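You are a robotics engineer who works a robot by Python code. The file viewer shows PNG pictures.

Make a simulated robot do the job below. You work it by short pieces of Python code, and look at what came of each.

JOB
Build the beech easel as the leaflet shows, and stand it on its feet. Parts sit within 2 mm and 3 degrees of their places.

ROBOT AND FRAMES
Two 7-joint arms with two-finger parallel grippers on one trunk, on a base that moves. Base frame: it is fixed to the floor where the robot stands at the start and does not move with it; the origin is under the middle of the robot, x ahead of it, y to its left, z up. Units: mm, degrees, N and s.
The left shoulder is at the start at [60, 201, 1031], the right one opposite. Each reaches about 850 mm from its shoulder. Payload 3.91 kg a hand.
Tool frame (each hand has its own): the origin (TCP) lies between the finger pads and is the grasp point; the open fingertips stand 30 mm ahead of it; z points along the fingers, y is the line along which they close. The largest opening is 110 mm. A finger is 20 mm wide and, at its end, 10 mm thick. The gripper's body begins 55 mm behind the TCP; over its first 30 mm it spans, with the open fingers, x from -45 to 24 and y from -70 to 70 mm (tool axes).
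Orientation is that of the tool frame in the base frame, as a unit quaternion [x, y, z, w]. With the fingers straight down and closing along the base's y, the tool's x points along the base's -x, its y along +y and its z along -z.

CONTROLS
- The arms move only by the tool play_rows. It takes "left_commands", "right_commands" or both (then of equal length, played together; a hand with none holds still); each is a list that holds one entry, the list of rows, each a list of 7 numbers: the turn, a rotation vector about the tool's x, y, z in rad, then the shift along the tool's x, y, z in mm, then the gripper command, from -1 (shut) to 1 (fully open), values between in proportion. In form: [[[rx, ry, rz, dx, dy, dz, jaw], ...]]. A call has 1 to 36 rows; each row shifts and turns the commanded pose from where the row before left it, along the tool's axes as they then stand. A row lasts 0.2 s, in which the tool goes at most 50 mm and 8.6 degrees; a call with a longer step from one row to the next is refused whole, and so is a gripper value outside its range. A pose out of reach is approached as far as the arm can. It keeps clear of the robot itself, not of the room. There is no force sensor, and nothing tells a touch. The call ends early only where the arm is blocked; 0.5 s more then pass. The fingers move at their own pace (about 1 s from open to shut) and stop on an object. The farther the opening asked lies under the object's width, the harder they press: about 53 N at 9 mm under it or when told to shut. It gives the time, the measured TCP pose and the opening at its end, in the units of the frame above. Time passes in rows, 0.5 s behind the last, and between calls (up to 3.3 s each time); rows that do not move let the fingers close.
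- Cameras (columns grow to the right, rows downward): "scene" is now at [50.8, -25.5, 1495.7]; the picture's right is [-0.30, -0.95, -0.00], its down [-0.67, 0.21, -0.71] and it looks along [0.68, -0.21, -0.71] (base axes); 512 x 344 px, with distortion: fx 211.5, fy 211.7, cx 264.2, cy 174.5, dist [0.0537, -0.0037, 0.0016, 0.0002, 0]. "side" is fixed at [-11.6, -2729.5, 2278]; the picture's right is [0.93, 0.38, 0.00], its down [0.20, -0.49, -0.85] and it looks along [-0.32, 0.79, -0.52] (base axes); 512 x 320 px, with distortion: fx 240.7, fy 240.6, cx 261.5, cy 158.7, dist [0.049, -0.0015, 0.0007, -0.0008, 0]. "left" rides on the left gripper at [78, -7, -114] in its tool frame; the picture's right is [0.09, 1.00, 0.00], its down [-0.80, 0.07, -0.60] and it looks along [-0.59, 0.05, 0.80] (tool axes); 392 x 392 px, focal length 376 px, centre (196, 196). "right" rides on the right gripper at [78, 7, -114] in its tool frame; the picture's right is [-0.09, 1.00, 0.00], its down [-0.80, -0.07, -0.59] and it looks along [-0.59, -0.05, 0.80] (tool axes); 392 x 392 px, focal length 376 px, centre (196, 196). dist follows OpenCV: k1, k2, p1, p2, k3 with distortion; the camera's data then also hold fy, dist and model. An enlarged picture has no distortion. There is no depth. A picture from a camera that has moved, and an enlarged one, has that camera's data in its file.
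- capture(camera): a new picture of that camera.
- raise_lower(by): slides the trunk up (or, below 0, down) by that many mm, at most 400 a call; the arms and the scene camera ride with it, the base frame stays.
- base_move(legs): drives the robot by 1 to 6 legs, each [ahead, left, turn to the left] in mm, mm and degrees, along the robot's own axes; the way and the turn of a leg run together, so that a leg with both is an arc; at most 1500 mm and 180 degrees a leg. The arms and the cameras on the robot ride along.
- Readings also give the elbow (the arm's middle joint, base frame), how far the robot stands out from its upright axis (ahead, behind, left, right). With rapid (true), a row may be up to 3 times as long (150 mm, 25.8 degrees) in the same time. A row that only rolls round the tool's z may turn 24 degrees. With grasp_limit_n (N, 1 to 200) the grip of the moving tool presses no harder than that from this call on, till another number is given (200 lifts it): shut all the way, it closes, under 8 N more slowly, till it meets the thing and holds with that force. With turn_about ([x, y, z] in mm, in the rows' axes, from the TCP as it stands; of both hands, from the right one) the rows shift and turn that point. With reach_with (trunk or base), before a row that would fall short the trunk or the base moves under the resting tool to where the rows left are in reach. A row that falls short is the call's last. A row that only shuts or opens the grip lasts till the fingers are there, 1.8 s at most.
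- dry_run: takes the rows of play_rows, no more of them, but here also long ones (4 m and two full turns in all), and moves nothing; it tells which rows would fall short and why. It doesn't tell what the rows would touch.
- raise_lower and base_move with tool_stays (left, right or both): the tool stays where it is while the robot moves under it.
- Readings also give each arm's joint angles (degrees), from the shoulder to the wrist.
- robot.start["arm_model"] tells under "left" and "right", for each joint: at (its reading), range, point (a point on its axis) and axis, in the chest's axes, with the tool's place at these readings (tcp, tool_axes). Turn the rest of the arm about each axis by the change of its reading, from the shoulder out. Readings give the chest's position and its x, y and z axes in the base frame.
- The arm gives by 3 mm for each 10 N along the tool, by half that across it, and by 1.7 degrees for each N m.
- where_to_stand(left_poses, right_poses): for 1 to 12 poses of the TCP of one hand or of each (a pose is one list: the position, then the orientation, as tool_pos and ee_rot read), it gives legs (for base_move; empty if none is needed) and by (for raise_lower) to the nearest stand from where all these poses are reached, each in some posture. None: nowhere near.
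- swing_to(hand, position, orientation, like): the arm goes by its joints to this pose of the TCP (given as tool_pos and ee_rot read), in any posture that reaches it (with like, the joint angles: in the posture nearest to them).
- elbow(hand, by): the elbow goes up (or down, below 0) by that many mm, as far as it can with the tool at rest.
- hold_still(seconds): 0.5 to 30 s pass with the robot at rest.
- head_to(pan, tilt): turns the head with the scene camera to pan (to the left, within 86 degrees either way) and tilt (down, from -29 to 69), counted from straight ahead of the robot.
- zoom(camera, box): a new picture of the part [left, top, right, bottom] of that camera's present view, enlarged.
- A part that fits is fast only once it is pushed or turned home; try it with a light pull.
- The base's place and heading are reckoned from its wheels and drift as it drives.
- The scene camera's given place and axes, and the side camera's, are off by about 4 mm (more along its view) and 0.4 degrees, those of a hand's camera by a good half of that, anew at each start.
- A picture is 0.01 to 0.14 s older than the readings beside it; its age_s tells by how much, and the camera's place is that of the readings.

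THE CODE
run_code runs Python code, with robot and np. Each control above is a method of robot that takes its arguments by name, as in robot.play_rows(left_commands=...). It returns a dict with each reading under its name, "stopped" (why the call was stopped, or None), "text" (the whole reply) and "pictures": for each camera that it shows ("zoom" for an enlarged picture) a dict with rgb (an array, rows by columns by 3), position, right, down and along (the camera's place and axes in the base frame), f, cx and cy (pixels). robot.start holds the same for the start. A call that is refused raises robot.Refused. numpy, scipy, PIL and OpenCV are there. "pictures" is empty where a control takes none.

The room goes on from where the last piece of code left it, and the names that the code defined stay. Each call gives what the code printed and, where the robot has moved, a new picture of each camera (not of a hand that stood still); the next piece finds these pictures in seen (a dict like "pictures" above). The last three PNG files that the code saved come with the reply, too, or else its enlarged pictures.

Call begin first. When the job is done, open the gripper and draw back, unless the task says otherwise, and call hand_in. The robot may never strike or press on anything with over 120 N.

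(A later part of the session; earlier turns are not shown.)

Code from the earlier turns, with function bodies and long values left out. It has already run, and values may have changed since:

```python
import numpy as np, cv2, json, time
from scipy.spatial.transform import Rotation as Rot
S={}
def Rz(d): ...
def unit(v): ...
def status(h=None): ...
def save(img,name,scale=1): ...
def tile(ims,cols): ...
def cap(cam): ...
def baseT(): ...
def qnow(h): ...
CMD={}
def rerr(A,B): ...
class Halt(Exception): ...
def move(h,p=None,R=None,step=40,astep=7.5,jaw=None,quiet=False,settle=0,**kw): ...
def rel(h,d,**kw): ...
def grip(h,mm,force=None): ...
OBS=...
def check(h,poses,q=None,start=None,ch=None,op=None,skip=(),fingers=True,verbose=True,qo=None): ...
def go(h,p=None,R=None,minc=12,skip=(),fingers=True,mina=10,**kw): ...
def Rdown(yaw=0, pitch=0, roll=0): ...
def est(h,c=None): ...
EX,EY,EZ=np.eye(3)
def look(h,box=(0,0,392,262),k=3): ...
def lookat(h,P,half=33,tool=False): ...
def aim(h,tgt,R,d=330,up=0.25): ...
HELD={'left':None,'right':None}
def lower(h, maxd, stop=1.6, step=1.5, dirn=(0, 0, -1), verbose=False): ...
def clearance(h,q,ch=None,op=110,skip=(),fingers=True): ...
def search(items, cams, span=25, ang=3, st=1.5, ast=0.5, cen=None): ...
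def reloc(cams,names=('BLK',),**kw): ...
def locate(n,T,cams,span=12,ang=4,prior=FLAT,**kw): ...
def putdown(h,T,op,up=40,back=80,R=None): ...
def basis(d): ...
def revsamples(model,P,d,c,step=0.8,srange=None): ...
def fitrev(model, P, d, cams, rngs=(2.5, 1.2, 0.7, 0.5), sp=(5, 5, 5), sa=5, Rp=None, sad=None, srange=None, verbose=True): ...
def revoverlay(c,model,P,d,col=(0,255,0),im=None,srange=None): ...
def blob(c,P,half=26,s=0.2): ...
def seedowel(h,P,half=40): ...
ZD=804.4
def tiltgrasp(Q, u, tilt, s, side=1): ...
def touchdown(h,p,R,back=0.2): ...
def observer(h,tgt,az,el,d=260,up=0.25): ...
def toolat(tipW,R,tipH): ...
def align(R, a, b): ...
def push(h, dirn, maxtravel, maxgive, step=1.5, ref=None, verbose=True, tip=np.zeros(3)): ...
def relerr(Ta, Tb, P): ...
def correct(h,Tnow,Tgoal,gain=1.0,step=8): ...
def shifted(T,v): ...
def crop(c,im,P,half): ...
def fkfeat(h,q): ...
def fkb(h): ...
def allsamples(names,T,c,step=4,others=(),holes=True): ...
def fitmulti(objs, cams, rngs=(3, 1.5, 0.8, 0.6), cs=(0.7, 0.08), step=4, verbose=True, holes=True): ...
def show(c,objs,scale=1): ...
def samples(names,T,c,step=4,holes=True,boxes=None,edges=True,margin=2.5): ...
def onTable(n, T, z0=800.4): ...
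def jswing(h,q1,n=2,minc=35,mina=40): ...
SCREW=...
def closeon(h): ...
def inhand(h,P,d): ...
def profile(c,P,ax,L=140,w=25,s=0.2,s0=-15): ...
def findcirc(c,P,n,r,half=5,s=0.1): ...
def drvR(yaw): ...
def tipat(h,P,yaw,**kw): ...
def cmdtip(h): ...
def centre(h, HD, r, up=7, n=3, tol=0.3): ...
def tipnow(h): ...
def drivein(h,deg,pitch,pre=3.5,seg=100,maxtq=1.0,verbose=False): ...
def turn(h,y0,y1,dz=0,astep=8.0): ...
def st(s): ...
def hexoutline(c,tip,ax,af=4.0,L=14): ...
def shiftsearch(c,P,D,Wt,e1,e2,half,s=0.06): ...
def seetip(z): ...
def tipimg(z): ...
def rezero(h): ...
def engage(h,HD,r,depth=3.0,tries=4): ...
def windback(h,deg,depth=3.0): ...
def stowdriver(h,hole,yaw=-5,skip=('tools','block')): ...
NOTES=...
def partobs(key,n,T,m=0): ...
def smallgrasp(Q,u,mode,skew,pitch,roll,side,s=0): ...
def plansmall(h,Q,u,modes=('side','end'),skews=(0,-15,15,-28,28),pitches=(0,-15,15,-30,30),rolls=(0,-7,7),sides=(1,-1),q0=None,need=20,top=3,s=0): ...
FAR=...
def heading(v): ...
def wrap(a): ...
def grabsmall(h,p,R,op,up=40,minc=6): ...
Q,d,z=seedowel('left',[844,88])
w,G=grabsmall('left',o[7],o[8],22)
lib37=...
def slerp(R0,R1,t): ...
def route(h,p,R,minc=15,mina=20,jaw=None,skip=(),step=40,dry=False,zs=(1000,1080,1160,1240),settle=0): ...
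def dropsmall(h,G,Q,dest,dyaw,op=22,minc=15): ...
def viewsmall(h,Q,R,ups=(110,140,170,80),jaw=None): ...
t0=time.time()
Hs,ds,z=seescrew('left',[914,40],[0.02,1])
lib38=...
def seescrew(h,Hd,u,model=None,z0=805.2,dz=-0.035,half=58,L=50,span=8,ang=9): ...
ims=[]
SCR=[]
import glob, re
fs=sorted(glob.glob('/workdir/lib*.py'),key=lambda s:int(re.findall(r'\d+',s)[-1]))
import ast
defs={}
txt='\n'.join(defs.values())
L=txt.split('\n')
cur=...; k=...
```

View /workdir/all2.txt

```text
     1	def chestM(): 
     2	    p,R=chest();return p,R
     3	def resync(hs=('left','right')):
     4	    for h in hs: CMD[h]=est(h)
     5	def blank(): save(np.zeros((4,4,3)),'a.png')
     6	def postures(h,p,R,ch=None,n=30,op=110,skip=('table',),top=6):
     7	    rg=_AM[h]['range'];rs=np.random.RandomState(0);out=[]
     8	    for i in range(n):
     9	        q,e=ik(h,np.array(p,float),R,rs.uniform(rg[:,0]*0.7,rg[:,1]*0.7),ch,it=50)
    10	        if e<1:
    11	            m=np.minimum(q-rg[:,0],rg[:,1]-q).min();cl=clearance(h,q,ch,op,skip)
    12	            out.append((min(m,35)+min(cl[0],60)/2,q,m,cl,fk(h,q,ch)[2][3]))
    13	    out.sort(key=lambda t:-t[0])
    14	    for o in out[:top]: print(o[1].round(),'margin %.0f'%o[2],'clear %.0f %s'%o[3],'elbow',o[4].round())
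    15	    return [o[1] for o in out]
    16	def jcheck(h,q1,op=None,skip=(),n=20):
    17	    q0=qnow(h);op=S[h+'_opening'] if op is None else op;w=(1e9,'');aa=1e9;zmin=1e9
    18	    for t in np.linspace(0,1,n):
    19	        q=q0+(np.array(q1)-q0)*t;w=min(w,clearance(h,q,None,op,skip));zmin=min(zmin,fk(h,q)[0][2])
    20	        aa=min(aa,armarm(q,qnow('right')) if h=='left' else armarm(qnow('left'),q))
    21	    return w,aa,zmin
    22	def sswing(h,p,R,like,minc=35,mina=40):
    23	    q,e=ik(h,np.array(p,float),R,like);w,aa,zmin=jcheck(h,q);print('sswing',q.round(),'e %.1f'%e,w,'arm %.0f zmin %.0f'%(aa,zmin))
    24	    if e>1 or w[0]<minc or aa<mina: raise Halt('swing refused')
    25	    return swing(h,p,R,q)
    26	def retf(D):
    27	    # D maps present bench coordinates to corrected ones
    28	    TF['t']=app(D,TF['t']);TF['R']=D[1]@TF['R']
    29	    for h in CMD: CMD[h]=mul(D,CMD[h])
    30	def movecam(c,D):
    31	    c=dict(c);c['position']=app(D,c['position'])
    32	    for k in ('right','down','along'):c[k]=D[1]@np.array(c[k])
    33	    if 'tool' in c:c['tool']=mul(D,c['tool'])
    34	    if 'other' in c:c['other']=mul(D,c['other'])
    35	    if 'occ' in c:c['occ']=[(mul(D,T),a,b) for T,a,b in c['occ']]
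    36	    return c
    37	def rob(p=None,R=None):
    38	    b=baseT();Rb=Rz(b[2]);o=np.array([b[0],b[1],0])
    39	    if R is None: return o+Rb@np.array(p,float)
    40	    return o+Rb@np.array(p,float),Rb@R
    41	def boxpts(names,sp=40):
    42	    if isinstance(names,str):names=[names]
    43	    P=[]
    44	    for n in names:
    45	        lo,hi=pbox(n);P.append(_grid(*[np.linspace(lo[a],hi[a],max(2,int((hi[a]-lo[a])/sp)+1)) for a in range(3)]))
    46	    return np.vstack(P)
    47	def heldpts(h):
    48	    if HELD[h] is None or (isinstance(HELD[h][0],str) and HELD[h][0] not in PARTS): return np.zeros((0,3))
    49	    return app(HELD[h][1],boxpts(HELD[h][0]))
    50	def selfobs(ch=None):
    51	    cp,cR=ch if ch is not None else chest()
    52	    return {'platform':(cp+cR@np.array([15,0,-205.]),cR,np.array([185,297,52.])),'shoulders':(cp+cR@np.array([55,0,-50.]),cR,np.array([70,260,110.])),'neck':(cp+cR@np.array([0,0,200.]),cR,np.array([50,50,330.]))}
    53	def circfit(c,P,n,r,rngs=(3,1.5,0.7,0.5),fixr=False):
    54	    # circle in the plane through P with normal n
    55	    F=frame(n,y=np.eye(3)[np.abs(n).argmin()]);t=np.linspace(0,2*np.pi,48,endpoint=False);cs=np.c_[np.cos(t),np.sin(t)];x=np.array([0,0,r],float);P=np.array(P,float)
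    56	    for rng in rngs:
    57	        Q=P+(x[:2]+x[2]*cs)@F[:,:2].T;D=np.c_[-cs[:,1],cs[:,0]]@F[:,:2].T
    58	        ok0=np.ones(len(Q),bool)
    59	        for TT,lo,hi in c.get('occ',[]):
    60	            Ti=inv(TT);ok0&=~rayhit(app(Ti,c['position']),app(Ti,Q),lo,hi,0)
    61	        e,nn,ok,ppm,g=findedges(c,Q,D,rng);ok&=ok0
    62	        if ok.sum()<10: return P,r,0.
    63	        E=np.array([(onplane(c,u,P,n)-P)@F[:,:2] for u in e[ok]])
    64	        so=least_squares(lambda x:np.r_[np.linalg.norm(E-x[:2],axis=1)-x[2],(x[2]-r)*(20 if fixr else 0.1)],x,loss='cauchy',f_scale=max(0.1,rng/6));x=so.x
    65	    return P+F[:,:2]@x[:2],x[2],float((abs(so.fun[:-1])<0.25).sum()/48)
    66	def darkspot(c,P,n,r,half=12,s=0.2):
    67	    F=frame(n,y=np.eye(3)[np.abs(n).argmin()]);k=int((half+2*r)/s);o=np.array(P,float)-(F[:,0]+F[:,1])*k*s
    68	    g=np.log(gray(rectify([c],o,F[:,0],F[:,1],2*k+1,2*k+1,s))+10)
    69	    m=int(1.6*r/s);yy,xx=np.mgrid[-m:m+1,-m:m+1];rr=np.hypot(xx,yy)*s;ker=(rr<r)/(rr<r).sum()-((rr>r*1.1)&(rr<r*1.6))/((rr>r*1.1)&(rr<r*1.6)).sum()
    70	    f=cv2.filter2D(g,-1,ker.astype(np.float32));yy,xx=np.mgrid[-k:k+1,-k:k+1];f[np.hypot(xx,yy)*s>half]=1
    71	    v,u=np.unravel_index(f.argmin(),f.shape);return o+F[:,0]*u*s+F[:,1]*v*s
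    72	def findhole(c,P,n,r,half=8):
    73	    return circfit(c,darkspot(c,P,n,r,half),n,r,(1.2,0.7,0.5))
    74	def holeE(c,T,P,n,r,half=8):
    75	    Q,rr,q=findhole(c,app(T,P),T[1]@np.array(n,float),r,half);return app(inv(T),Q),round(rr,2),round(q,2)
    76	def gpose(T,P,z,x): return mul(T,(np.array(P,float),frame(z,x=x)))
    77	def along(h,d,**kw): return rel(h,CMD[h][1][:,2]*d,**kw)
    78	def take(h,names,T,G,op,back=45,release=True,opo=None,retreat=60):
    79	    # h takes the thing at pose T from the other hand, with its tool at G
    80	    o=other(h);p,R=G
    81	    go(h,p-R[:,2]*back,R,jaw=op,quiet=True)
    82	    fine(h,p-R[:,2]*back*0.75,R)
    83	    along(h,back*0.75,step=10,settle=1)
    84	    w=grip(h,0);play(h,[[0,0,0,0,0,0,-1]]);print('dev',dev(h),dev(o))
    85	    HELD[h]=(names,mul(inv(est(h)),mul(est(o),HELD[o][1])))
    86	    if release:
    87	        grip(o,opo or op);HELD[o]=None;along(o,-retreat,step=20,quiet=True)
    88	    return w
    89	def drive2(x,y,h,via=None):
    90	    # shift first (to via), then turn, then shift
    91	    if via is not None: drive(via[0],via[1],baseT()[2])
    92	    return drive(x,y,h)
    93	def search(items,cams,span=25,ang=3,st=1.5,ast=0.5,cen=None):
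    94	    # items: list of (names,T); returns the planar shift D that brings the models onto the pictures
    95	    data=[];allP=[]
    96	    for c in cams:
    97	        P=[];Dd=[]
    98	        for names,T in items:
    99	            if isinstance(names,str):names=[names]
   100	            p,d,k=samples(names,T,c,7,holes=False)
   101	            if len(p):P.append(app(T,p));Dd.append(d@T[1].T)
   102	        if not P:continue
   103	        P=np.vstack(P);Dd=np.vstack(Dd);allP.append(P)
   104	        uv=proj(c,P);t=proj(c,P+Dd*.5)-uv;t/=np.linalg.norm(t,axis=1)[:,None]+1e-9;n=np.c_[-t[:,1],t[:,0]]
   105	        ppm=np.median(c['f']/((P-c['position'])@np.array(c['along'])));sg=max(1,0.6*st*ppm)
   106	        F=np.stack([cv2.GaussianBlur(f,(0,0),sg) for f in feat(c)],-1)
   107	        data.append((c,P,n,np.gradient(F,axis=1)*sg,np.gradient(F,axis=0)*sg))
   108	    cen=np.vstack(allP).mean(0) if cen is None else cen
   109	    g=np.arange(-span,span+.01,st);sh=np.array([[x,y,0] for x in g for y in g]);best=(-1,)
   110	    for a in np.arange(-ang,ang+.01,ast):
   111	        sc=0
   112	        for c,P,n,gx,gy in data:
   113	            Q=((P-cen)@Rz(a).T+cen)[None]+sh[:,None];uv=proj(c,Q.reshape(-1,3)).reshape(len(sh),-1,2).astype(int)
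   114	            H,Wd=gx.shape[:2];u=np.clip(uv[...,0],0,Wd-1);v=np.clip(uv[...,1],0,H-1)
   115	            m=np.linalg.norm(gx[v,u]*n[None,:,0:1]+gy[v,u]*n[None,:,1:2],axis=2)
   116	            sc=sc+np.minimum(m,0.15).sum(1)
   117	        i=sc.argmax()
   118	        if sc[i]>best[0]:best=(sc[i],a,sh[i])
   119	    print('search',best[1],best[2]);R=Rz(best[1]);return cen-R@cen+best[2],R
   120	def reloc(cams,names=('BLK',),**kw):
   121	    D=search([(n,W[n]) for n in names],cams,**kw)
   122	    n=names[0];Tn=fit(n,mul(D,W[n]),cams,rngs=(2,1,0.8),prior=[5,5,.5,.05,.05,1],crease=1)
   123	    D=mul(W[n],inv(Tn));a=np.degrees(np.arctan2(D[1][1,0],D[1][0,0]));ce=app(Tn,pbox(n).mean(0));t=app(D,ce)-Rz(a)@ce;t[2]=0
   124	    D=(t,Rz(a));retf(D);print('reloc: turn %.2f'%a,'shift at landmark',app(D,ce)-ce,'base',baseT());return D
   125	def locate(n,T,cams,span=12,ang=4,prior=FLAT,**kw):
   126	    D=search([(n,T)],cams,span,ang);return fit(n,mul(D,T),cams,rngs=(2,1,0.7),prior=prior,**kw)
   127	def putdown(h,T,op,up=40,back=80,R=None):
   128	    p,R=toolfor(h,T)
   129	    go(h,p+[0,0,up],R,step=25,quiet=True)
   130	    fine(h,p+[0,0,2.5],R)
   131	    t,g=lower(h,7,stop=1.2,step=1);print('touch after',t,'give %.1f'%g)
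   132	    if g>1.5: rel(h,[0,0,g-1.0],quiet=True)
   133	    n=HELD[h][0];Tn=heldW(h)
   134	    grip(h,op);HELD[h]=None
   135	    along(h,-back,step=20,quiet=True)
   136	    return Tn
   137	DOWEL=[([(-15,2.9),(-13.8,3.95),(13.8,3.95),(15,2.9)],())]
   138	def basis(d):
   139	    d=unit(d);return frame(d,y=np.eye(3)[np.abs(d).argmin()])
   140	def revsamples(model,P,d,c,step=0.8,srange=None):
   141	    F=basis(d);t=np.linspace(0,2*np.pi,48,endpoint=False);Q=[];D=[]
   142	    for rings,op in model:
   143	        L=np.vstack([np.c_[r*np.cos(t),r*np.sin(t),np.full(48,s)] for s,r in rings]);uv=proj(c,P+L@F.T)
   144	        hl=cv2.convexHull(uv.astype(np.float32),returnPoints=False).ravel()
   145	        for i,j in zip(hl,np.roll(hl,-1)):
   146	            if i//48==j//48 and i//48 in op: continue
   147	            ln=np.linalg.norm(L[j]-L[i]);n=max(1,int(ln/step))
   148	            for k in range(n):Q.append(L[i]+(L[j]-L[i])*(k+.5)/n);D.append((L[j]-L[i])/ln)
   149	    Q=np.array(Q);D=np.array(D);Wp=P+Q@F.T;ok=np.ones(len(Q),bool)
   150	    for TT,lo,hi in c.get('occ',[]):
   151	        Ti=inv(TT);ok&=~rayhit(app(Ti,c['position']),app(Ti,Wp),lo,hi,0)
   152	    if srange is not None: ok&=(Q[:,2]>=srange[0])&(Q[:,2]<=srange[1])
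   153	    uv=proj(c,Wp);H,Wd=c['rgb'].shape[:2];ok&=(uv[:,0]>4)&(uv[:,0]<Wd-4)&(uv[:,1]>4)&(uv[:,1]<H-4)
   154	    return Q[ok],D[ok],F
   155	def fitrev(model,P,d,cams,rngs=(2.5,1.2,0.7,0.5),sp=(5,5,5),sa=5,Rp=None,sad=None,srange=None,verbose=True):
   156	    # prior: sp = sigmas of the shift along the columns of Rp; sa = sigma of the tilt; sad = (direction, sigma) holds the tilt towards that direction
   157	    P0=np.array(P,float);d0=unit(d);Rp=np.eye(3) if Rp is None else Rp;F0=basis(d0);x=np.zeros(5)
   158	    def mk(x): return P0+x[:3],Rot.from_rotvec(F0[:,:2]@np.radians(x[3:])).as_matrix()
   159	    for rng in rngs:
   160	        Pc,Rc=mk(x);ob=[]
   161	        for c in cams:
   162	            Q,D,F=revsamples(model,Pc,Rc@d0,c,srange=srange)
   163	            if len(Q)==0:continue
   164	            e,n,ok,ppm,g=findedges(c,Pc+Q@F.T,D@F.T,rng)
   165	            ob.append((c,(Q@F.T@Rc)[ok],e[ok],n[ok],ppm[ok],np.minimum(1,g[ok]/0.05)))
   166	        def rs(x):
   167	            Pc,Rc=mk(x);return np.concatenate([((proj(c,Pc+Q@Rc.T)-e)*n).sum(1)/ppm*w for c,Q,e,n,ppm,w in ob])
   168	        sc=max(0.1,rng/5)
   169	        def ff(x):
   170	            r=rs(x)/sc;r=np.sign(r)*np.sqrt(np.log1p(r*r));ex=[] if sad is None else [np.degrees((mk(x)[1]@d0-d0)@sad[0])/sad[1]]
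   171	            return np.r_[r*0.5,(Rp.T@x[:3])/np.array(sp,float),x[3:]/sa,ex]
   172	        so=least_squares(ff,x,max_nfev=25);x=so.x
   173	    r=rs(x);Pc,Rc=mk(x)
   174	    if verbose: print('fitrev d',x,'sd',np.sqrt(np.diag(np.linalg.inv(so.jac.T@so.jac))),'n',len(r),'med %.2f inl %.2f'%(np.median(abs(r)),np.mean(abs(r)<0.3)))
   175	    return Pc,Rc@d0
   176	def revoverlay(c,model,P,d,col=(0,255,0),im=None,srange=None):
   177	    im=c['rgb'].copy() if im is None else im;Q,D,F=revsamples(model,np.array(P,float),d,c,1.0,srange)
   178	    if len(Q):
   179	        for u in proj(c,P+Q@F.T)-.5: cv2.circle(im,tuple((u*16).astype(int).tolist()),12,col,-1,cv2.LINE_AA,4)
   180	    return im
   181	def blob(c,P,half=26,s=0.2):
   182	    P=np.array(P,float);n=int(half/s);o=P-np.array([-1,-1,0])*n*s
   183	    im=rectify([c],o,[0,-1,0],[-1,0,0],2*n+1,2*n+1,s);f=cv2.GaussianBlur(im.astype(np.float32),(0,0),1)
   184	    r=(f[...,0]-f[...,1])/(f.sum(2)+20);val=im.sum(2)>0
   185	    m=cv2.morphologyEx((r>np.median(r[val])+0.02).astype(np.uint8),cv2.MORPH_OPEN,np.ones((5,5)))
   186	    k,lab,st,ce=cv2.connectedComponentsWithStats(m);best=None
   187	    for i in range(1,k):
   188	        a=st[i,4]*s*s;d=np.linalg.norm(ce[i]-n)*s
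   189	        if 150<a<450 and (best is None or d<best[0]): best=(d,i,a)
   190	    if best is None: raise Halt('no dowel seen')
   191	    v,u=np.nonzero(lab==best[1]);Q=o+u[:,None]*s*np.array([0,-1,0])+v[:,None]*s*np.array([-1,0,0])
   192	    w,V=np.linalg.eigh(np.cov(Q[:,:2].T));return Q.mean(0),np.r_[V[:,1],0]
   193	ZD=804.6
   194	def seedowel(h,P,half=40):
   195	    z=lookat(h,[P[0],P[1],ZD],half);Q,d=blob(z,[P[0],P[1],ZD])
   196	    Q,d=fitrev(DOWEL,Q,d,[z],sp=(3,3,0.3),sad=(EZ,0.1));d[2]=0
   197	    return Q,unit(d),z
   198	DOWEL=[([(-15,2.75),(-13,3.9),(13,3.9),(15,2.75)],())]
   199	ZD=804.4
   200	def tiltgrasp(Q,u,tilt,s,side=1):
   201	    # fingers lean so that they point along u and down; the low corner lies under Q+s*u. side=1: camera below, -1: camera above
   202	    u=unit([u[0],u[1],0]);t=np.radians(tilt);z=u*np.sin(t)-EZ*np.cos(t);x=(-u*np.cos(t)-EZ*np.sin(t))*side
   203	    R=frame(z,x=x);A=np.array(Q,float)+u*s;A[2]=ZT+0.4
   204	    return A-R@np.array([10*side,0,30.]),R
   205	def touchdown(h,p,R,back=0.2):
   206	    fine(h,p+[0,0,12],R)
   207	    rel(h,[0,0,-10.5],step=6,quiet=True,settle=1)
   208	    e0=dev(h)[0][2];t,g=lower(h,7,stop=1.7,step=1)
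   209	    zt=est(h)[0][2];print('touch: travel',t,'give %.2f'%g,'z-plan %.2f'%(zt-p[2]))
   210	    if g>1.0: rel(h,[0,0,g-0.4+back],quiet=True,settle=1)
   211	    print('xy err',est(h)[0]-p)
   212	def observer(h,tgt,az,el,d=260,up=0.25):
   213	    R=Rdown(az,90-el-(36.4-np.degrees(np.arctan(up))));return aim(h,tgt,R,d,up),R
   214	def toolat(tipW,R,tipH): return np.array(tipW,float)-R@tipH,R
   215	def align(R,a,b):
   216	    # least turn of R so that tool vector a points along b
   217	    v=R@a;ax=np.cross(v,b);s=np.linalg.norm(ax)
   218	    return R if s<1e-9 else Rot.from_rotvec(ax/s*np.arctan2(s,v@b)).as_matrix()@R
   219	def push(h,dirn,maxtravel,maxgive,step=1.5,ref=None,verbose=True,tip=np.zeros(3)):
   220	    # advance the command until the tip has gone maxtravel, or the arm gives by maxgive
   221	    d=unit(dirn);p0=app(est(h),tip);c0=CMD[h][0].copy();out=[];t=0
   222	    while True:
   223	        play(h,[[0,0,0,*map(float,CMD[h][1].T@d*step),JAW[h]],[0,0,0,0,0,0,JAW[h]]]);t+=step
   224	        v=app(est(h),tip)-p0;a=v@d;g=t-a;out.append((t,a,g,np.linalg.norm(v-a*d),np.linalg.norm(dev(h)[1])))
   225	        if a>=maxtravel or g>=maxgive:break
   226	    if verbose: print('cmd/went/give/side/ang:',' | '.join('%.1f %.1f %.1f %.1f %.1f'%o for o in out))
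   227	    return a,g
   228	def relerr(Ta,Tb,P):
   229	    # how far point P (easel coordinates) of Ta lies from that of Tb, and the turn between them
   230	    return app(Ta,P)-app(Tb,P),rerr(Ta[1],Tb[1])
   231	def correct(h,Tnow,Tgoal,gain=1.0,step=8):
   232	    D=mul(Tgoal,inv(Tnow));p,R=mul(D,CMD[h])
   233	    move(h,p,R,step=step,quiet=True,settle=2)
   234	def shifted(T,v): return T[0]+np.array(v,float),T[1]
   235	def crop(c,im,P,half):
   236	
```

View /workdir/all3.txt

```text
     1	    u,v=proj(c,P).astype(int);H,Wd=im.shape[:2];return im[max(0,v-half):min(H,v+half),max(0,u-half):min(Wd,u+half)]
     2	CH0=(np.zeros(3),np.eye(3))
     3	def fkfeat(h,q):
     4	    p,R,pts,ax=fk(h,q,CH0);cols=[]
     5	    for i in range(7):
     6	        a=ax[i];e1=unit(np.cross(a,(ax[i+1] if i<6 else R[:,0])));e2=np.cross(a,e1)
     7	        for w in (a,e1,e2): cols.append(np.r_[np.cross(w,p-pts[i])*np.radians(0.15),w*0.15])
     8	        for w in (e1,e2): cols.append(np.r_[w*0.7,0,0,0])
     9	    for w in np.eye(3): cols.append(np.r_[w*2,0,0,0]);cols.append(np.r_[R@w*1.0,0,0,0])
    10	    ms=[(2.0,(pts[1]+pts[3])/2,1),(1.8,(pts[3]+pts[5])/2,3),(1.8,(pts[5]+p)/2,6)]
    11	    for i in range(1,6):
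    12	        tq=sum(np.cross(c-pts[i],[0,0,-9.8*m])@ax[i] for m,c,k in ms if k>=i)/1000
    13	        cols.append(np.r_[np.cross(ax[i],p-pts[i])*np.radians(0.02),ax[i]*0.02]*tq)
    14	    return np.array(cols).T
    15	FKN={'left':[0,None,None,None],'right':[0,None,None,None]}
    16	try: PEGS
    17	except NameError: PEGS={k:[] for k in PARTS}
    18	def allsamples(names,T,c,step=4,others=(),holes=True):
    19	    P,D,K=samples(names,T,c,step,holes);w=np.array([0.3 if k[4] else 1. for k in K])
    20	    if len(P): w=w*np.where(app(T,P)[:,2]<ZT+3,0.3,1)
    21	    for n in names:
    22	        for ce,no,ht in PEGS.get(n,[]):
    23	            ce=np.array(ce,float);no=np.array(no,float)
    24	            if len(P):
    25	                keep=np.linalg.norm(P-ce,axis=1)>4.6;P,D,w=P[keep],D[keep],w[keep]
    26	            Q,Dq,F=revsamples(DOWEL,app(T,ce+no*(ht-15)),T[1]@no,c,1.2,(15-ht+1.5,16))
    27	            if len(Q):
    28	                Qe=app(inv(T),app(T,ce+no*(ht-15))+Q@F.T);De=Dq@F.T@T[1];o=app(inv(T),c['position']);ok=np.ones(len(Qe),bool)
    29	                for m in names: ok&=~rayhit(o,Qe,*pbox(m))
    30	                P=np.vstack([P,Qe[ok]]);D=np.vstack([D,De[ok]]);w=np.r_[w,np.full(ok.sum(),0.8)]
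    31	    if len(P):
    32	        Wp=app(T,P);ok=np.ones(len(P),bool)
    33	        for nn,TT in others:
    34	            Ti=inv(TT)
    35	            for m in nn: ok&=~rayhit(app(Ti,c['position']),app(Ti,Wp),*pbox(m))
    36	        P,D,w=P[ok],D[ok],w[ok]
    37	    return P,D,w
    38	def fitmulti(objs,cams,rngs=(3,1.5,0.8,0.6),cs=(0.7,0.08),step=4,verbose=True,holes=True):
    39	    # objs: (names,T,prior); every view may shift a little
    40	    objs=[([n] if isinstance(n,str) else list(n),T,np.array(p,float)) for n,T,p in objs];no=len(objs);nc=len(cams)
    41	    ces=[]
    42	    for n,T,p in objs:
    43	        al=np.vstack([pbox(m) for m in n]);ces.append(app(T,(al.min(0)+al.max(0))/2))
    44	    sg=np.concatenate([o[2] for o in objs]+[np.r_[[cs[0]]*3,[cs[1]]*3]]*nc);x=np.zeros(len(sg))
    45	    def dl(v,ce):
    46	        R=Rot.from_rotvec(np.radians(v[3:])).as_matrix();return ce-R@ce+v[:3],R
    47	    def mk(x):
    48	        return [mul(dl(x[6*i:6*i+6],ces[i]),objs[i][1]) for i in range(no)],[dl(x[6*(no+j):6*(no+j)+6],cams[j]['position']) for j in range(nc)]
    49	    for c in cams: feat(c)
    50	    for rng in rngs:
    51	        Ts,Ds=mk(x);ob=[]
    52	        for j,c0 in enumerate(cams):
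    53	            c=movecam(c0,Ds[j])
    54	            for i in range(no):
    55	                P,D,w=allsamples(objs[i][0],Ts[i],c,step,[(objs[k][0],Ts[k]) for k in range(no) if k!=i],holes)
    56	                if len(P)==0:continue
    57	                e,n,ok,ppm,g=findedges(c,app(Ts[i],P),D@Ts[i][1].T,rng)
    58	                ob.append((j,i,P[ok],e[ok],n[ok],ppm[ok],(w*np.minimum(1,g/0.06))[ok]))
    59	        CR=[camR(c) for c in cams]
    60	        def rs(x):
    61	            Ts,Ds=mk(x);r=[]
    62	            for j,i,P,e,n,ppm,w in ob:
    63	                c=cams[j];Q=(app(mul(inv(Ds[j]),Ts[i]),P)-c['position'])@CR[j];uv=Q[:,:2]/Q[:,2:]*c['f']+[c['cx'],c['cy']]
    64	                r.append(((uv-e)*n).sum(1)/ppm*w)
    65	            return r
    66	        sc=max(0.12,rng/5)
    67	        def ff(x):
    68	            r=np.concatenate(rs(x))/sc;return np.r_[np.sign(r)*np.sqrt(np.log1p(r*r))*0.4,x/sg]
    69	        so=least_squares(ff,x,max_nfev=20);x=so.x
    70	    Ts,Ds=mk(x);r=rs(x)
    71	    if verbose:
    72	        for i in range(no):
    73	            rr=np.concatenate([a for a,o in zip(r,ob) if o[1]==i] or [np.zeros(1)]);print('  obj',objs[i][0],'d',x[6*i:6*i+6],'n',len(rr),'med %.2f inl %.2f'%(np.median(abs(rr)),np.mean(abs(rr)<0.35)))
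    74	        print('  cams',[x[6*(no+j):6*(no+j)+6].round(2).tolist() for j in range(nc)])
    75	    return Ts,[movecam(c,D) for c,D in zip(cams,Ds)]
    76	def show(c,objs,scale=1):
    77	    im=c['rgb'].copy();cols=[(0,255,0),(0,255,255),(255,255,0),(255,0,255)];objs=[([n] if isinstance(n,str) else list(n),T) for n,T,*_ in objs]
    78	    for i,(n,T) in enumerate(objs):
    79	        P,D,w=allsamples(n,T,c,3,[o for k,o in enumerate(objs) if k!=i])
    80	        if len(P):
    81	            for u in proj(c,app(T,P))-.5: cv2.circle(im,tuple((u*16).astype(int).tolist()),14,cols[i%4],-1,cv2.LINE_AA,4)
    82	    return im if scale==1 else cv2.resize(im,None,fx=scale,fy=scale,interpolation=cv2.INTER_AREA)
    83	ONT=[2,2,.6,.08,.08,1]
    84	INH=[1.5,1.5,1.5,.8,.8,.8]
    85	RB=1.5
    86	def onTable(n,T,z0=800.4):
    87	    R=T[1].copy();k=np.abs(R[2]).argmax();R=align(R,np.eye(3)[k]*np.sign(R[2,k]),EZ);names=[n] if isinstance(n,str) else n
    88	    al=np.vstack([pbox(m) for m in names]);ce=(al.min(0)+al.max(0))/2;t=app(T,ce)-R@ce
    89	    t[2]+=z0-app((t,R),boxpts(names))[:,2].min();return t,R
    90	ONT=[2,2,.25,.05,.05,1]
    91	def jswing(h,q1,n=2,minc=35,mina=40):
    92	    q0=qnow(h);q1=np.array(q1,float);w,aa,zmin=jcheck(h,q1,n=30);print('jswing',w,'arm %.0f zmin %.0f'%(aa,zmin))
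    93	    if w[0]<minc or aa<mina: raise Halt('jswing refused')
    94	    for i in range(1,n+1):
    95	        q=q0+(q1-q0)*i/n;p,R=fk(h,q)[:2];swing(h,p,R,q)
    96	SCREW=[([(0,4.85),(0.4,4.85),(2.5,3.3)],(2,)),([(2.6,3.3),(13.3,3.3)],(0,1)),([(15,2.85),(45,2.85)],(0,1)),([(46.5,2.5),(50,1.15)],(0,))]
    97	def seescrew(h,Hd,u,model=None,z0=805.2,dz=-0.035,half=58,L=50,span=8,ang=9):
    98	    model=model or SCREW;Hd=np.array([Hd[0],Hd[1],z0]);u=unit([u[0],u[1],0]);u=unit(u+[0,0,dz])
    99	    z=lookat(h,Hd+u*L/2,half);best=(-1,)
   100	    for a in np.arange(-ang,ang+.1,1.5):
   101	        d=Rz(a)@u;P=Hd+(u-d)*L/2;Q,D,F=revsamples(model,P,d,z,0.8);wt=np.where((Q[:,2]>0.29*L)&(Q[:,2]<0.91*L),0.25,1.)
   102	        sh,sc=shiftsearch(z,P+Q@F.T,D@F.T,wt,EX,EY,span,0.25)
   103	        if sc>best[0]:best=(sc,P+sh,d)
   104	    P,d=fitrev(model,best[1],best[2],[z],rngs=(1,.7,.5),sp=(1,1,0.2),sad=(EZ,0.2));return P,d,z
   105	def closeon(h):
   106	    grip(h,0,force=7);grip(h,0,force=200);play(h,[[0,0,0,0,0,0,-1]]*2);return S[h+'_opening']
   107	def inhand(h,P,d):
   108	    Ti=inv(est(h));a=app(Ti,P);b=Ti[1]@d;a[1]=0;b[1]=0;return a,unit(b)
   109	def findcirc(c,P,n,r,half=5,s=0.1):
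   110	    F=basis(n);k=int((half+r+1)/s);o=np.array(P,float)-(F[:,0]+F[:,1])*k*s
   111	    im=rectify([c],o,F[:,0],F[:,1],2*k+1,2*k+1,s);f=np.stack([cv2.GaussianBlur(x,(0,0),1.5) for x in feat({'rgb':im})],-1)
   112	    gx=np.gradient(f,axis=1);gy=np.gradient(f,axis=0);m=int(half/s);sc=np.zeros((2*m+1,2*m+1))
   113	    for t in np.linspace(0,2*np.pi,60,endpoint=False):
   114	        du,dv=int(round(r/s*np.cos(t))),int(round(r/s*np.sin(t)));sl=(slice(k+dv-m,k+dv+m+1),slice(k+du-m,k+du+m+1))
   115	        a=np.linalg.norm(gx[sl]*np.cos(t)+gy[sl]*np.sin(t),axis=2);b=np.linalg.norm(-gx[sl]*np.sin(t)+gy[sl]*np.cos(t),axis=2)
   116	        sc+=np.clip(a-b,0,0.04)
   117	    v,u=np.unravel_index(sc.argmax(),sc.shape)
   118	    return circfit(c,o+F[:,0]*(u-m+k)*s+F[:,1]*(v-m+k)*s,n,r,(0.6,0.4),fixr=True)
   119	DRV={}
   120	def drvR(yaw): return Rz(yaw)@align(Rdown(0),DRV['ax'],-EZ)
   121	def tipat(h,P,yaw,**kw):
   122	    R=drvR(yaw);return move(h,np.array(P,float)-R@DRV['tip'],R,quiet=True,**kw)
   123	def cmdtip(h): return app(CMD[h],DRV['tip'])
   124	def turn(h,y0,y1,dz=0,astep=8.0):
   125	    P=cmdtip(h);n=int(np.ceil(abs(y1-y0)/astep));rows=[];p0,R0=CMD[h]
   126	    for i in range(1,n+1):
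   127	        R=drvR(y0+(y1-y0)*i/n);p=P+[0,0,dz*i/n]-R@DRV['tip'];rows+=mkrows(p0,R0,p,R,JAW[h],n=1);p0,R0=p,R
   128	    play(h,rows,**({'rapid':True} if astep>8.5 else {}))
   129	def centre(h,HD,r,up=7,n=3,tol=0.3):
   130	    # bring the bit over the head; returns the head and the last picture
   131	    for i in range(n):
   132	        z=lookat(h,HD,33);hc,rr,q=findcirc(z,HD,EZ,r);e=hc-app(z['tool'],DRV['tip']);print('  head',hc,'q %.2f'%q,'head-tip',e)
   133	        if q<0.45: raise Halt('head not found')
   134	        HD=hc
   135	        if np.linalg.norm(e[:2])<tol and i>0 or np.linalg.norm(e[:2])<tol*0.7:break
   136	        rel(h,[e[0],e[1],(e[2]+up) if i==0 else 0],quiet=True,settle=2)
   137	    return HD,z
   138	def tipnow(h): return app(est(h),DRV['tip'])
   139	def engage(h,HD,r,depth=3.0,tries=4):
   140	    for t in range(tries):
   141	        play(h,[[0,0,0,0,0,0,JAW[h]]]*2);e0=rezero(h)
   142	        z=lookat(h,HD,33);tp,sc=seetip(z);dt=tp-DRV['tip']
   143	        if sc>0.17: DRV.update(tip=tp,ax=unit(tp))
   144	        DRV['im']=tipimg(z);hc,rr,q=findcirc(z,HD,EZ,r,half=4);e=hc-app(z['tool'],DRV['tip'])
   145	        if q<0.4: DRV['z']=z;raise Halt('head not found')
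   146	        P=cmdtip(h)+e+[0,0,2.0];tipat(h,P,DRV['yaw'],step=3,settle=1)
   147	        for i in range(4):
   148	            z=lookat(h,HD,33);hc,rr,q=findcirc(z,HD,EZ,r,half=4);e=hc-app(z['tool'],DRV['tip'])
   149	            if q<0.4: DRV['z']=z;raise Halt('head not found')
   150	            if np.linalg.norm(e[:2])<0.45:break
   151	            rel(h,[e[0]*0.7,e[1]*0.7,0],quiet=True,settle=1)
   152	        HD=hc;move(h,CMD[h][0]+[0,0,e[2]-depth-2.5],step=2,quiet=True,settle=2)
   153	        d=HD[2]-tipnow(h)[2];w=0
   154	        if d<depth-1.0:
   155	            w=1;y=DRV['yaw'];P=cmdtip(h)
   156	            for k,(dx,dy,da) in enumerate([(1,0,6),(0,1,0),(-1,0,-6),(0,-1,0),(0,0,0)]):tipat(h,P+[dx*1.2,dy*1.2,0],y+da)
   157	            play(h,[[0,0,0,0,0,0,JAW[h]]]);d=HD[2]-tipnow(h)[2]
   158	        print('   engage try',t,'off',e0,'dtip',dt[:2],'sc %.2f'%sc,'n',i,'e',e[:2],'wiggle',w,'depth %.1f'%d)
   159	        if d>=depth-1.2: return HD
   160	        rel(h,[0,0,dev(h)[0][2]+d+9],quiet=True)
   161	    raise Halt('not engaged')
   162	def drivein(h,deg,pitch,pre=3.5,seg=100,maxtq=1.0,verbose=False):
   163	    y=DRV['yaw'];rel(h,[0,0,dev(h)[0][2]-pre],quiet=True);z0=tipnow(h)[2];done=0;a0=DRV.get('a0',0)
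   164	    while done<deg-1e-6:
   165	        s=min(seg,deg-done);turn(h,y,y-s,dz=-pitch*s/360+min(0,dev(h)[0][2]-pre)*0.7,astep=15 if seg>30 else 5);y-=s;done+=s;DRV['yaw']=y
   166	        e,a=dev(h);ao=dev(other(h))[1]
   167	        if verbose:print('    yaw',y,'tipz %.1f'%tipnow(h)[2],'give %.1f'%e[2],'twist %.2f other %.2f'%(a[2],ao[2]))
   168	        if a[2]>maxtq*1.7:break
   169	    print('  turned',done,'sank %.1f'%(z0-tipnow(h)[2]),'tip',tipnow(h),'give %.1f'%e[2],'twist %.2f other %.2f'%(a[2],ao[2]),'J7',qnow(h)[6])
   170	    return done
   171	def windback(h,deg,depth=3.0):
   172	    HD=tipnow(h)+[0,0,depth];e,a=dev(h)
   173	    if a[2]>0.3: turn(h,DRV['yaw'],DRV['yaw']+a[2]);DRV['yaw']+=a[2]
   174	    rel(h,[0,0,e[2]+depth+9.5],step=5,quiet=True)
   175	    turn(h,DRV['yaw'],DRV['yaw']+deg,astep=23);DRV['yaw']+=deg
   176	    return HD
   177	def hexoutline(c,tip,ax,af=4.0,L=14):
   178	    F=frame(ax,x=EX);t=np.radians(30+60*np.arange(6));ring=np.c_[np.cos(t),np.sin(t),0*t]*af/np.sqrt(3)
   179	    V=np.vstack([ring,ring+[0,0,-L]])@F.T+tip;hl=cv2.convexHull(proj(c,V).astype(np.float32),returnPoints=False).ravel();P=[];D=[];Wt=[]
   180	    for i,j in zip(hl,np.roll(hl,-1)):
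   181	        if i>=6 and j>=6:continue
   182	        for k in np.linspace(.15,.85,8):P.append(V[i]+(V[j]-V[i])*k);D.append(unit(V[j]-V[i]));Wt.append(1.0 if (i<6 and j<6) else 0.8)
   183	    return np.array(P),np.array(D),np.array(Wt)
   184	def shiftsearch(c,P,D,Wt,e1,e2,half,s=0.06):
   185	    uv=proj(c,P);t=proj(c,P+D*.3)-uv;t/=np.linalg.norm(t,axis=1)[:,None];n=np.c_[-t[:,1],t[:,0]]
   186	    F=np.moveaxis(feat(c),0,-1);gx=np.gradient(F,axis=1);gy=np.gradient(F,axis=0);g=np.arange(-half,half+.001,s)
   187	    sh=np.array([a*e1+b*e2 for a in g for b in g]);U=proj(c,(P[None]+sh[:,None]).reshape(-1,3)).reshape(len(sh),-1,2).astype(int)
   188	    u=np.clip(U[...,0],0,F.shape[1]-1);v=np.clip(U[...,1],0,F.shape[0]-1)
   189	    a=np.linalg.norm(gx[v,u]*n[None,:,0:1]+gy[v,u]*n[None,:,1:2],axis=2);b=np.linalg.norm(gx[v,u]*t[None,:,0:1]+gy[v,u]*t[None,:,1:2],axis=2)
   190	    sc=(np.sqrt(np.clip(a-b,0,0.15))*Wt).sum(1)/Wt.sum();i=sc.argmax();return sh[i],sc[i]
   191	def seetip(z):
   192	    c=intool(z);P,D,Wt=DRV.get('outline',hexoutline)(c,DRV['tip'],DRV['ax']);sh,sc=shiftsearch(c,P,D,Wt,EX,EY,2.2)
   193	    return DRV['tip']+sh,sc
   194	def tipimg(z):
   195	    c=intool(z);im=z['rgb'].copy();P,D,Wt=DRV.get('outline',hexoutline)(c,DRV['tip'],DRV['ax'])
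   196	    for u in proj(c,P)-.5: cv2.circle(im,tuple((u*16).astype(int).tolist()),10,(0,255,0),-1,cv2.LINE_AA,4)
   197	    return im[96:296,96:296]
   198	def rezero(h):
   199	    p,R=est(h);e=p-CMD[h][0];CMD[h]=(CMD[h][0]+e*0.8,CMD[h][1]);return e
   200	def stowdriver(h,hole,yaw=-5,skip=('tools','block')):
   201	    R=drvR(yaw);P=np.array(hole,float)
   202	    go(h,P+[0,0,12]-R@DRV['tip'],R,step=20,quiet=True,skip=skip,settle=2);rezero(h)
   203	    z=lookat(h,P,33);hc,rr,q=findcirc(z,P,EZ,5.4,half=7);e=hc-app(z['tool'],DRV['tip']);print('block hole',hc,q,e)
   204	    if q<0.4: raise Halt('hole not found')
   205	    rel(h,[e[0],e[1],0],quiet=True,settle=1);rel(h,[0,0,e[2]-10],step=6,quiet=True,settle=1)
   206	    if dev(h)[0][2]>3: raise Halt('blocked at the mouth')
   207	    rel(h,[0,0,-44],step=11,quiet=True,settle=1);print(dev(h))
   208	    t,g=lower(h,14,stop=1.3,step=1.5);print('bottom',t,g,tipnow(h))
   209	    rel(h,[0,0,g-0.5],quiet=True);grip(h,52);HELD[h]=None;along(h,-75,step=15,quiet=True)
   210	def partobs(key,n,T,m=0):
   211	    lo,hi=pbox(n);OBS[key]=(app(T,(lo+hi)/2),T[1],(hi-lo)/2+m)
   212	def smallgrasp(Q,u,mode,skew,pitch,roll,side,s=0):
   213	    u=Rz(skew)@unit([u[0],u[1],0]);x=(u if mode=='side' else np.cross(EZ,u))*side
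   214	    R=frame(-EZ,x=x)@Ry(-pitch)@Rx(roll);w=4 if mode=='side' else 15
   215	    pts=np.array([[a,b,30.] for a in (-10,10) for b in (-w-9,w+9)]);lo=(pts@R.T)[:,2].min()
   216	    cx=0 if abs(pitch)<3 else 10*np.sign(pitch)*min(1,abs(pitch)/25)
   217	    p=np.array(Q,float)+u*s-R@np.array([cx,0,30.]);p[2]=ZT+0.4-lo
   218	    return p,R
   219	def plansmall(h,Q,u,modes=('side','end'),skews=(0,-15,15,-28,28),pitches=(0,-15,15,-30,30),rolls=(0,-7,7),sides=(1,-1),q0=None,need=20,top=3,s=0):
   220	
```

View /workdir/all4.txt

```text
     1	    q0=qnow(h) if q0 is None else q0;out=[];rg=_AM[h]['range']
     2	    for mode in modes:
     3	        for sk in (skews if mode=='side' else (0,)):
     4	            for sd in sides:
     5	                for pt in pitches:
     6	                    for rl in (rolls if mode=='side' else (0,)):
     7	                        p,R=smallgrasp(Q,u,mode,sk,pt,rl,sd,s);op=44 if mode=='end' else 22+abs(sk)*0.55
     8	                        f,b=handpts(h,op);P=app((p,R),np.vstack([f,b]));cl=min(boxsdf(P,*o).min() for k,o in OBS.items() if k!='table')
     9	                        if cl<6:continue
    10	                        out.append([min(cl,need)-abs(sk)*0.2-abs(pt)*0.08-abs(rl)*0.5-(3 if mode=='end' else 0),mode,sk,pt,rl,sd,op,p,R,cl])
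    11	    out.sort(key=lambda t:-t[0]);res=[]
    12	    for o in out[:60]:
    13	        p,R=o[7],o[8];q,e=ik(h,p,R,q0,it=40)
    14	        if e>1:continue
    15	        q2,e2=ik(h,p+[0,0,90],R,q,it=20);m=min(np.minimum(q-rg[:,0],rg[:,1]-q).min(),np.minimum(q2-rg[:,0],rg[:,1]-q2).min());cl=clearance(h,q,None,o[6],('table',))
    16	        if e2>1 or m<8 or cl[0]<6:continue
    17	        res.append((o[0]-max(0,min(need,o[9])-cl[0])-np.abs(q-q0).max()*0.02,o,q,cl))
    18	        if len(res)>=12:break
    19	    res.sort(key=lambda t:-t[0])
    20	    for sc,o,q,cl in res[:top]: print('  plan',o[1:7],'clear %.0f %s'%cl,q.round())
    21	    return res[0][1] if res else None
    22	def heading(v): return np.degrees(np.arctan2(v[1],v[0]))
    23	def wrap(a): return (a+180)%360-180
    24	def viewsmall(h,Q,R,ups=(110,140,170,80),jaw=None):
    25	    for d in ups:
    26	        try: return route(h,aim(h,Q,R,d+150,0.3),R,settle=2,jaw=jaw)
    27	        except Halt as e: last=e
    28	    raise last
    29	def grabsmall(h,p,R,op,up=40,minc=6):
    30	    go(h,p+[0,0,up],R,jaw=op,quiet=True,minc=minc);touchdown(h,p,R)
    31	    w=closeon(h);G=est(h);rel(h,[0,0,12],step=5,quiet=True);rel(h,[0,0,60],step=20,quiet=True);return w,G
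    32	def dropsmall(h,G,Q,dest,dyaw,op=22,minc=15):
    33	    R=Rz(dyaw)@G[1];p=np.array([dest[0],dest[1],Q[2]])+Rz(dyaw)@(G[0]-Q)
    34	    route(h,p+[0,0,70],R,minc=minc);go(h,p+[0,0,14],R,step=20,quiet=True,minc=6,settle=1);rezero(h)
    35	    move(h,CMD[h][0]+(p+[0,0,2.0]-est(h)[0]),step=6,quiet=True,settle=1);t,g=lower(h,6,stop=1.1,step=1)
    36	    rel(h,[0,0,max(0,g-0.5)],quiet=True);grip(h,op);rel(h,[0,0,15],step=8,quiet=True);rel(h,[0,0,75],step=25,quiet=True)
    37	def slerp(R0,R1,t): return R0@Rot.from_rotvec(Rot.from_matrix(R0.T@R1).as_rotvec()*t).as_matrix()
    38	def route(h,p,R,minc=15,mina=20,jaw=None,skip=(),step=40,dry=False,zs=(1000,1080,1160,1240),settle=0):
    39	    p=np.array(p,float);p0,R0=CMD[h];op=max(S[h+'_opening'],jaw or 0);c=[[(p,R)]];Rm=slerp(R0,R,.5)
    40	    rv=Rot.from_matrix(R0.T@R).as_rotvec();an=np.linalg.norm(rv)
    41	    alts=[Rm]+([R0@Rot.from_rotvec(rv/an*(an-2*np.pi)/2).as_matrix()] if an>1.6 else [])
    42	    for z in [None]+list(zs):
    43	        for Ra in alts:
    44	            a=p0.copy();b=p.copy()
    45	            if z is not None:
    46	                if z<min(p0[2],p[2])+10:continue
    47	                a[2]=max(z,p0[2]);b[2]=max(z,p[2])
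    48	            for off in ([0,0,0],[-70,0,0],[-60,60,0],[-60,-60,0]):
    49	                c.append([(a,R0),((a+b)/2+off,Ra),(b,R),(p,R)])
    50	    q0=qnow(h);c0=clearance(h,q0,None,op,skip)[0];best=None
    51	    for path in c:
    52	        o=check(h,path,op=op,skip=skip,verbose=False);lim=min(minc,c0-2,clearance(h,o[-1][3],None,op,skip)[0]-2)
    53	        w=min(x[1] for x in o);ok=max(x[0] for x in o)<1.5 and w[0]>=max(lim,3) and min(x[2] for x in o)>=mina
    54	        if best is None or (max(x[0] for x in o)<1.5,w[0])>best[:2]:best=(max(x[0] for x in o)<1.5,w[0],w[1],min(x[2] for x in o))
    55	        if ok:
    56	            if dry: return path,o[-1][3]
    57	            for k,(pp,RR) in enumerate(path):
    58	                if np.linalg.norm(pp-CMD[h][0])>0.5 or np.linalg.norm(rerr(RR,CMD[h][1]))>0.1 or jaw is not None: go(h,pp,RR,minc=2,mina=min(mina,10),skip=skip,quiet=True,step=step,settle=settle if k==len(path)-1 else 0,**({} if jaw is None else {'jaw':jaw}))
    59	            return
    60	    raise Halt('no route %s'%(best,))
    61	
```

```python
status(); print(baseT(), S['chest position'], HELD['right'][0], list(OBS))
c=look('left',(0,0,392,392),2); s=cap('scene')
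save(c['rgb'],'a.png'); save(s['rgb'],'b.png',2); sd=cap('side'); save(sd['rgb'],'c.png',2)
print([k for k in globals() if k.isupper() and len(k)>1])
```

```text
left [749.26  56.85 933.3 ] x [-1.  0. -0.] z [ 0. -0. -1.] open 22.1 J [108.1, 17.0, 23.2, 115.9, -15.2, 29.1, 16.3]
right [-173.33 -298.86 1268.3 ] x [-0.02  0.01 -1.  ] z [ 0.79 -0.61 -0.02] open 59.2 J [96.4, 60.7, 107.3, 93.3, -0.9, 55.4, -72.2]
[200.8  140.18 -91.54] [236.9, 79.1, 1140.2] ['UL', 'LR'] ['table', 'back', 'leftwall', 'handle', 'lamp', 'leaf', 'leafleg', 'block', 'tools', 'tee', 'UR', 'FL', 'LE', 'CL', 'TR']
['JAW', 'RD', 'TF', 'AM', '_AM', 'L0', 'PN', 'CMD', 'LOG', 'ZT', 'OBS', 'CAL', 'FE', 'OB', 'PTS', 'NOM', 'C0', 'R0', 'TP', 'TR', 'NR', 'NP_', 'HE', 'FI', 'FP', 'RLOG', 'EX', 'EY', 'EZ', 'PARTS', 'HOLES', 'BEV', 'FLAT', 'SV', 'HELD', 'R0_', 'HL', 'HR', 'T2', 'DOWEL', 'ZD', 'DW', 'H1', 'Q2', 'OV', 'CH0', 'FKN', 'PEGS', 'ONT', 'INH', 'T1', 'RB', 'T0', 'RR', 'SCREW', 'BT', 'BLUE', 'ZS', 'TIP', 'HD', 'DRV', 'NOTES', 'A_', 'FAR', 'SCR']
at 976 s; pictures: a.png, b.png, c.png
```

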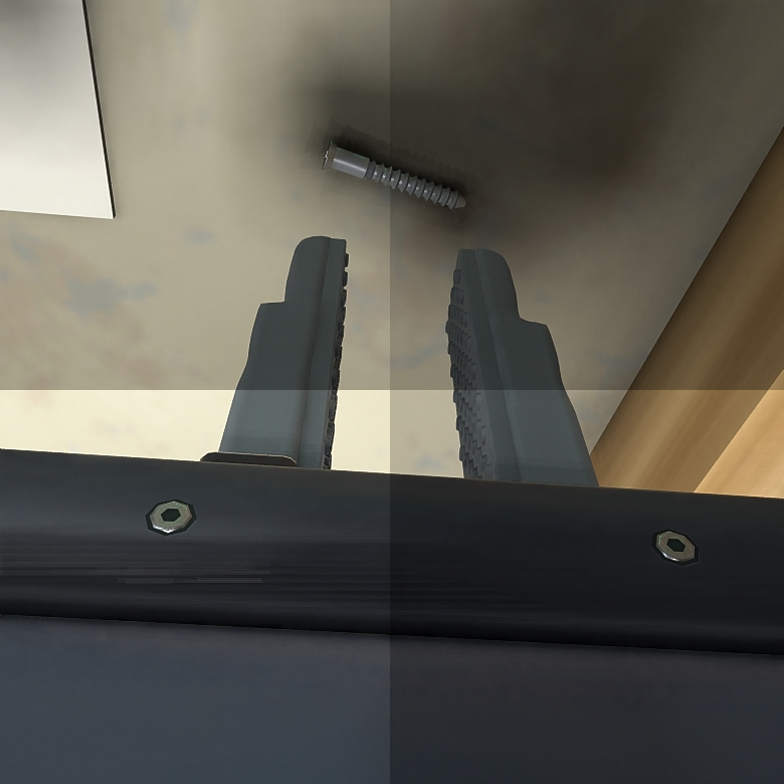

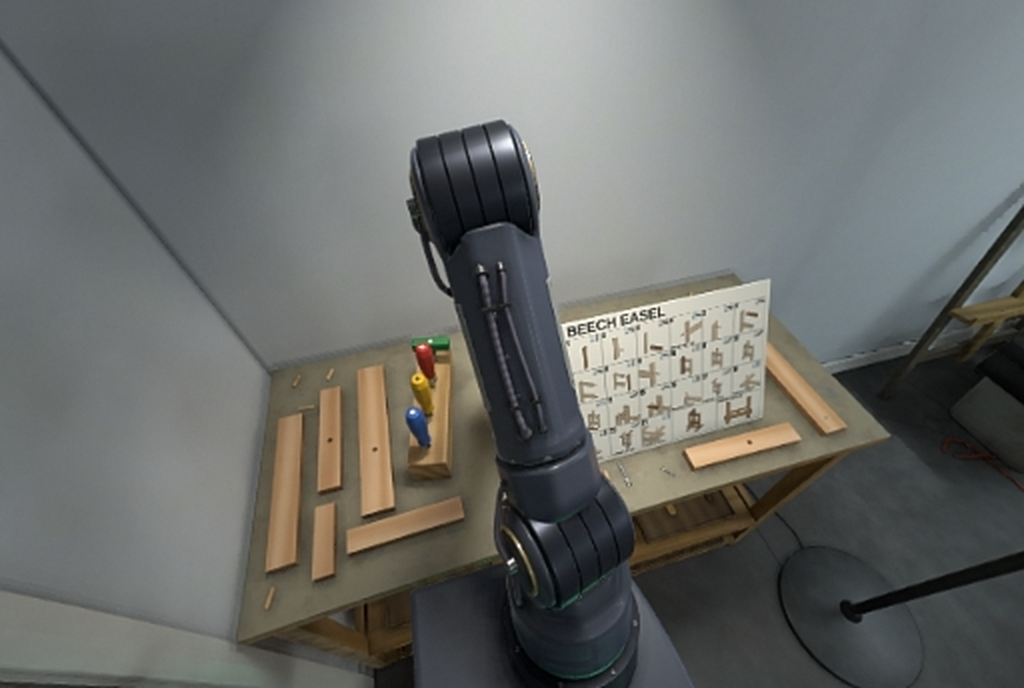

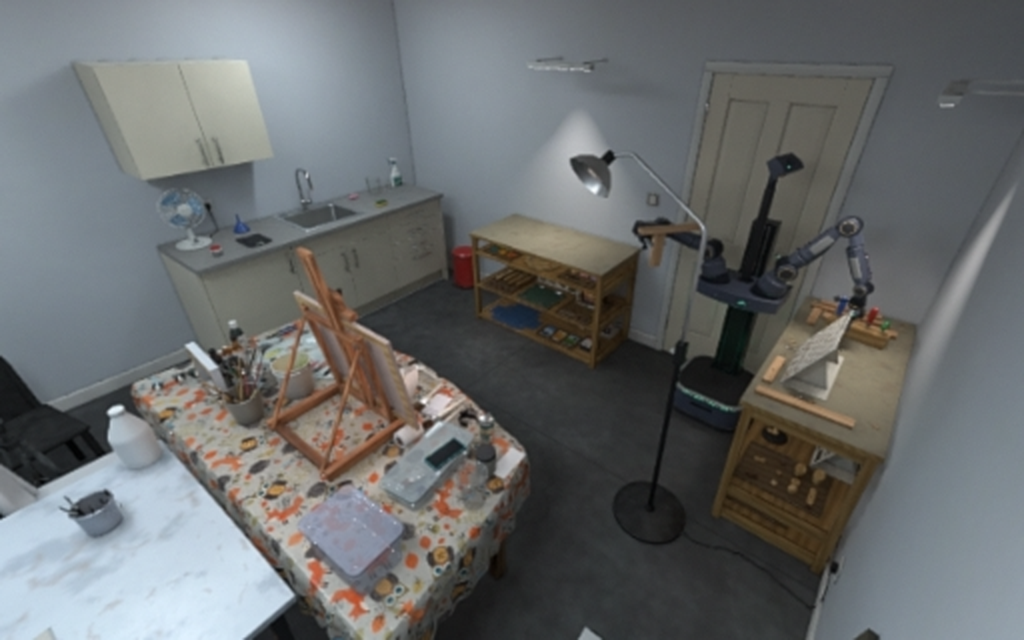

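```python
print(NOTES); print(FAR); print(SCR)
P,d,z=seescrew('left',(756.75,33.9),(0.28,0.96)); print(P,d)
save(revoverlay(z,SCREW,P,d),'a.png',2)
Q=P+d*20
for sd in (1,-1):
    print('side',sd); o=plansmall('left',Q,d,modes=('side',),sides=(sd,),skews=(0,),rolls=(0,),need=40)
```

```text
libs /workdir/lib1..lib33.py exec in order. Bench frame T: top z 800.4, x 491..1029, y -680..552, walls x 1037, y 560. Easel frame E: X right, Y back, Z up.
done: steps 1-4 (UL+LR+dowel+screw). Dowel: 13 deep in faces, ~30-45 N. confirmat: ~10 strokes, seats at twist ~2.3 deg

[([844, 88], [0.07, 1]), ([898, 474], [0.07, 1]), ([978, 425], [0.94, -0.34]), ([980, 496], [0.94, -0.34]), ([537, 512], [0.98, -0.17])]
[(560, -125)]
fitrev d [-0.25  0.01 -0.11  0.1  -0.02] sd [0.1  0.07 0.2  0.2  0.15] n 164 med 0.29 inl 0.52
[756.75  33.91 805.09] [ 0.28  0.96 -0.04]
side 1
side -1
  plan ['side', 0, -15, 0, -1, 22.0] clear 41 tools:75 [109.  38.  18. 107.  13.  23.  55.]
  plan ['side', 0, 0, 0, -1, 22.0] clear 26 leaf:71 [ 87.  34.  -0. 110.  -3.  15.  80.]
at 976 s; pictures: a.png
```

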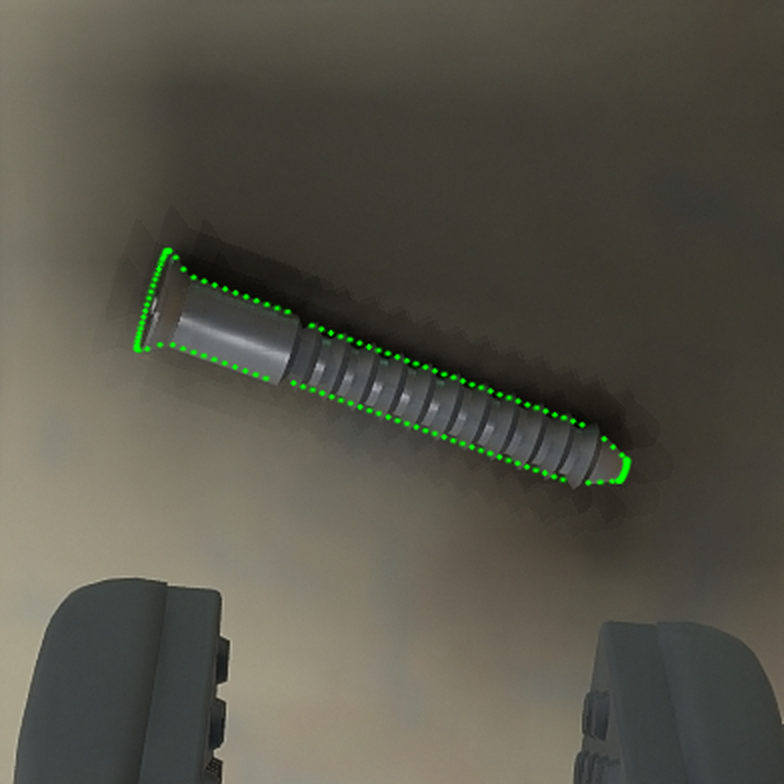

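```python
h='left';Q=P+d*17
o=plansmall(h,Q,d,modes=('side',),sides=(-1,),skews=(0,),rolls=(0,),pitches=(-12,),need=40);p,R=o[7],o[8]
dy=-heading(d)
for dest in [(555,-155),(545,-155)]:
    Rd=Rz(dy)@R;pd=np.array([dest[0],dest[1],Q[2]])+Rz(dy)@(p-Q)
    check(h,[(pd+[0,0,70],Rd),(pd,Rd)],start=(pd+[0,0,100],Rd),op=22,skip=('table',))
print(route(h,p+[0,0,40],R,dry=True))
```

```text
plan ['side', 0, -12, 0, -1, 22.0] clear 37 leaf:71 [106.  37.  16. 108.  10.  21.  60.]
chk [ 557. -155.  902.] ikerr 0.0 clear 55 leaf:45 arm 279 [ 57.  27.  19. 124. -32.  28.  79.]
chk [ 557. -155.  832.] ikerr 0.0 clear 21 leaf:51 arm 279 [ 52.  40.   9. 121. -41.  18.  85.]
chk [ 547. -155.  902.] ikerr 0.0 clear 50 platform arm 279 [ 56.  27.  19. 125. -33.  27.  82.]
chk [ 547. -155.  832.] ikerr 0.0 clear 30 leaf:51 arm 279 [ 50.  40.   8. 122. -43.  16.  88.]
([(array([761.94,  51.7 , 871.82]), array([[-0.27, -0.96, -0.06],
       [-0.94,  0.28, -0.2 ],
       [ 0.21,  0.  , -0.98]]))], array([105.92,  29.61,  15.49, 109.78,  11.42,  25.81,  59.99]))
at 976 s; pictures: none, as the robot has not moved
```

```python
route(h,p+[0,0,40],R,jaw=22)
w,G=grabsmall(h,p,R,22)
z=lookat(h,[0,0,28],60,tool=True); save(z['rgb'],'a.png')
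print(w)
if w>3:
    dropsmall(h,G,Q,(548,-155),dy)
    c=look(h,(0,0,392,262),3); save(c['rgb'],'b.png')
```

```text
touch: travel 4 give 2.61 z-plan -0.78
xy err [ 1.15 -0.41 -0.68]
left opening 6.0
left opening 6.0
6.0
left opening 22.0
at 1003 s; pictures: scene, left, side, a.png, b.png
```

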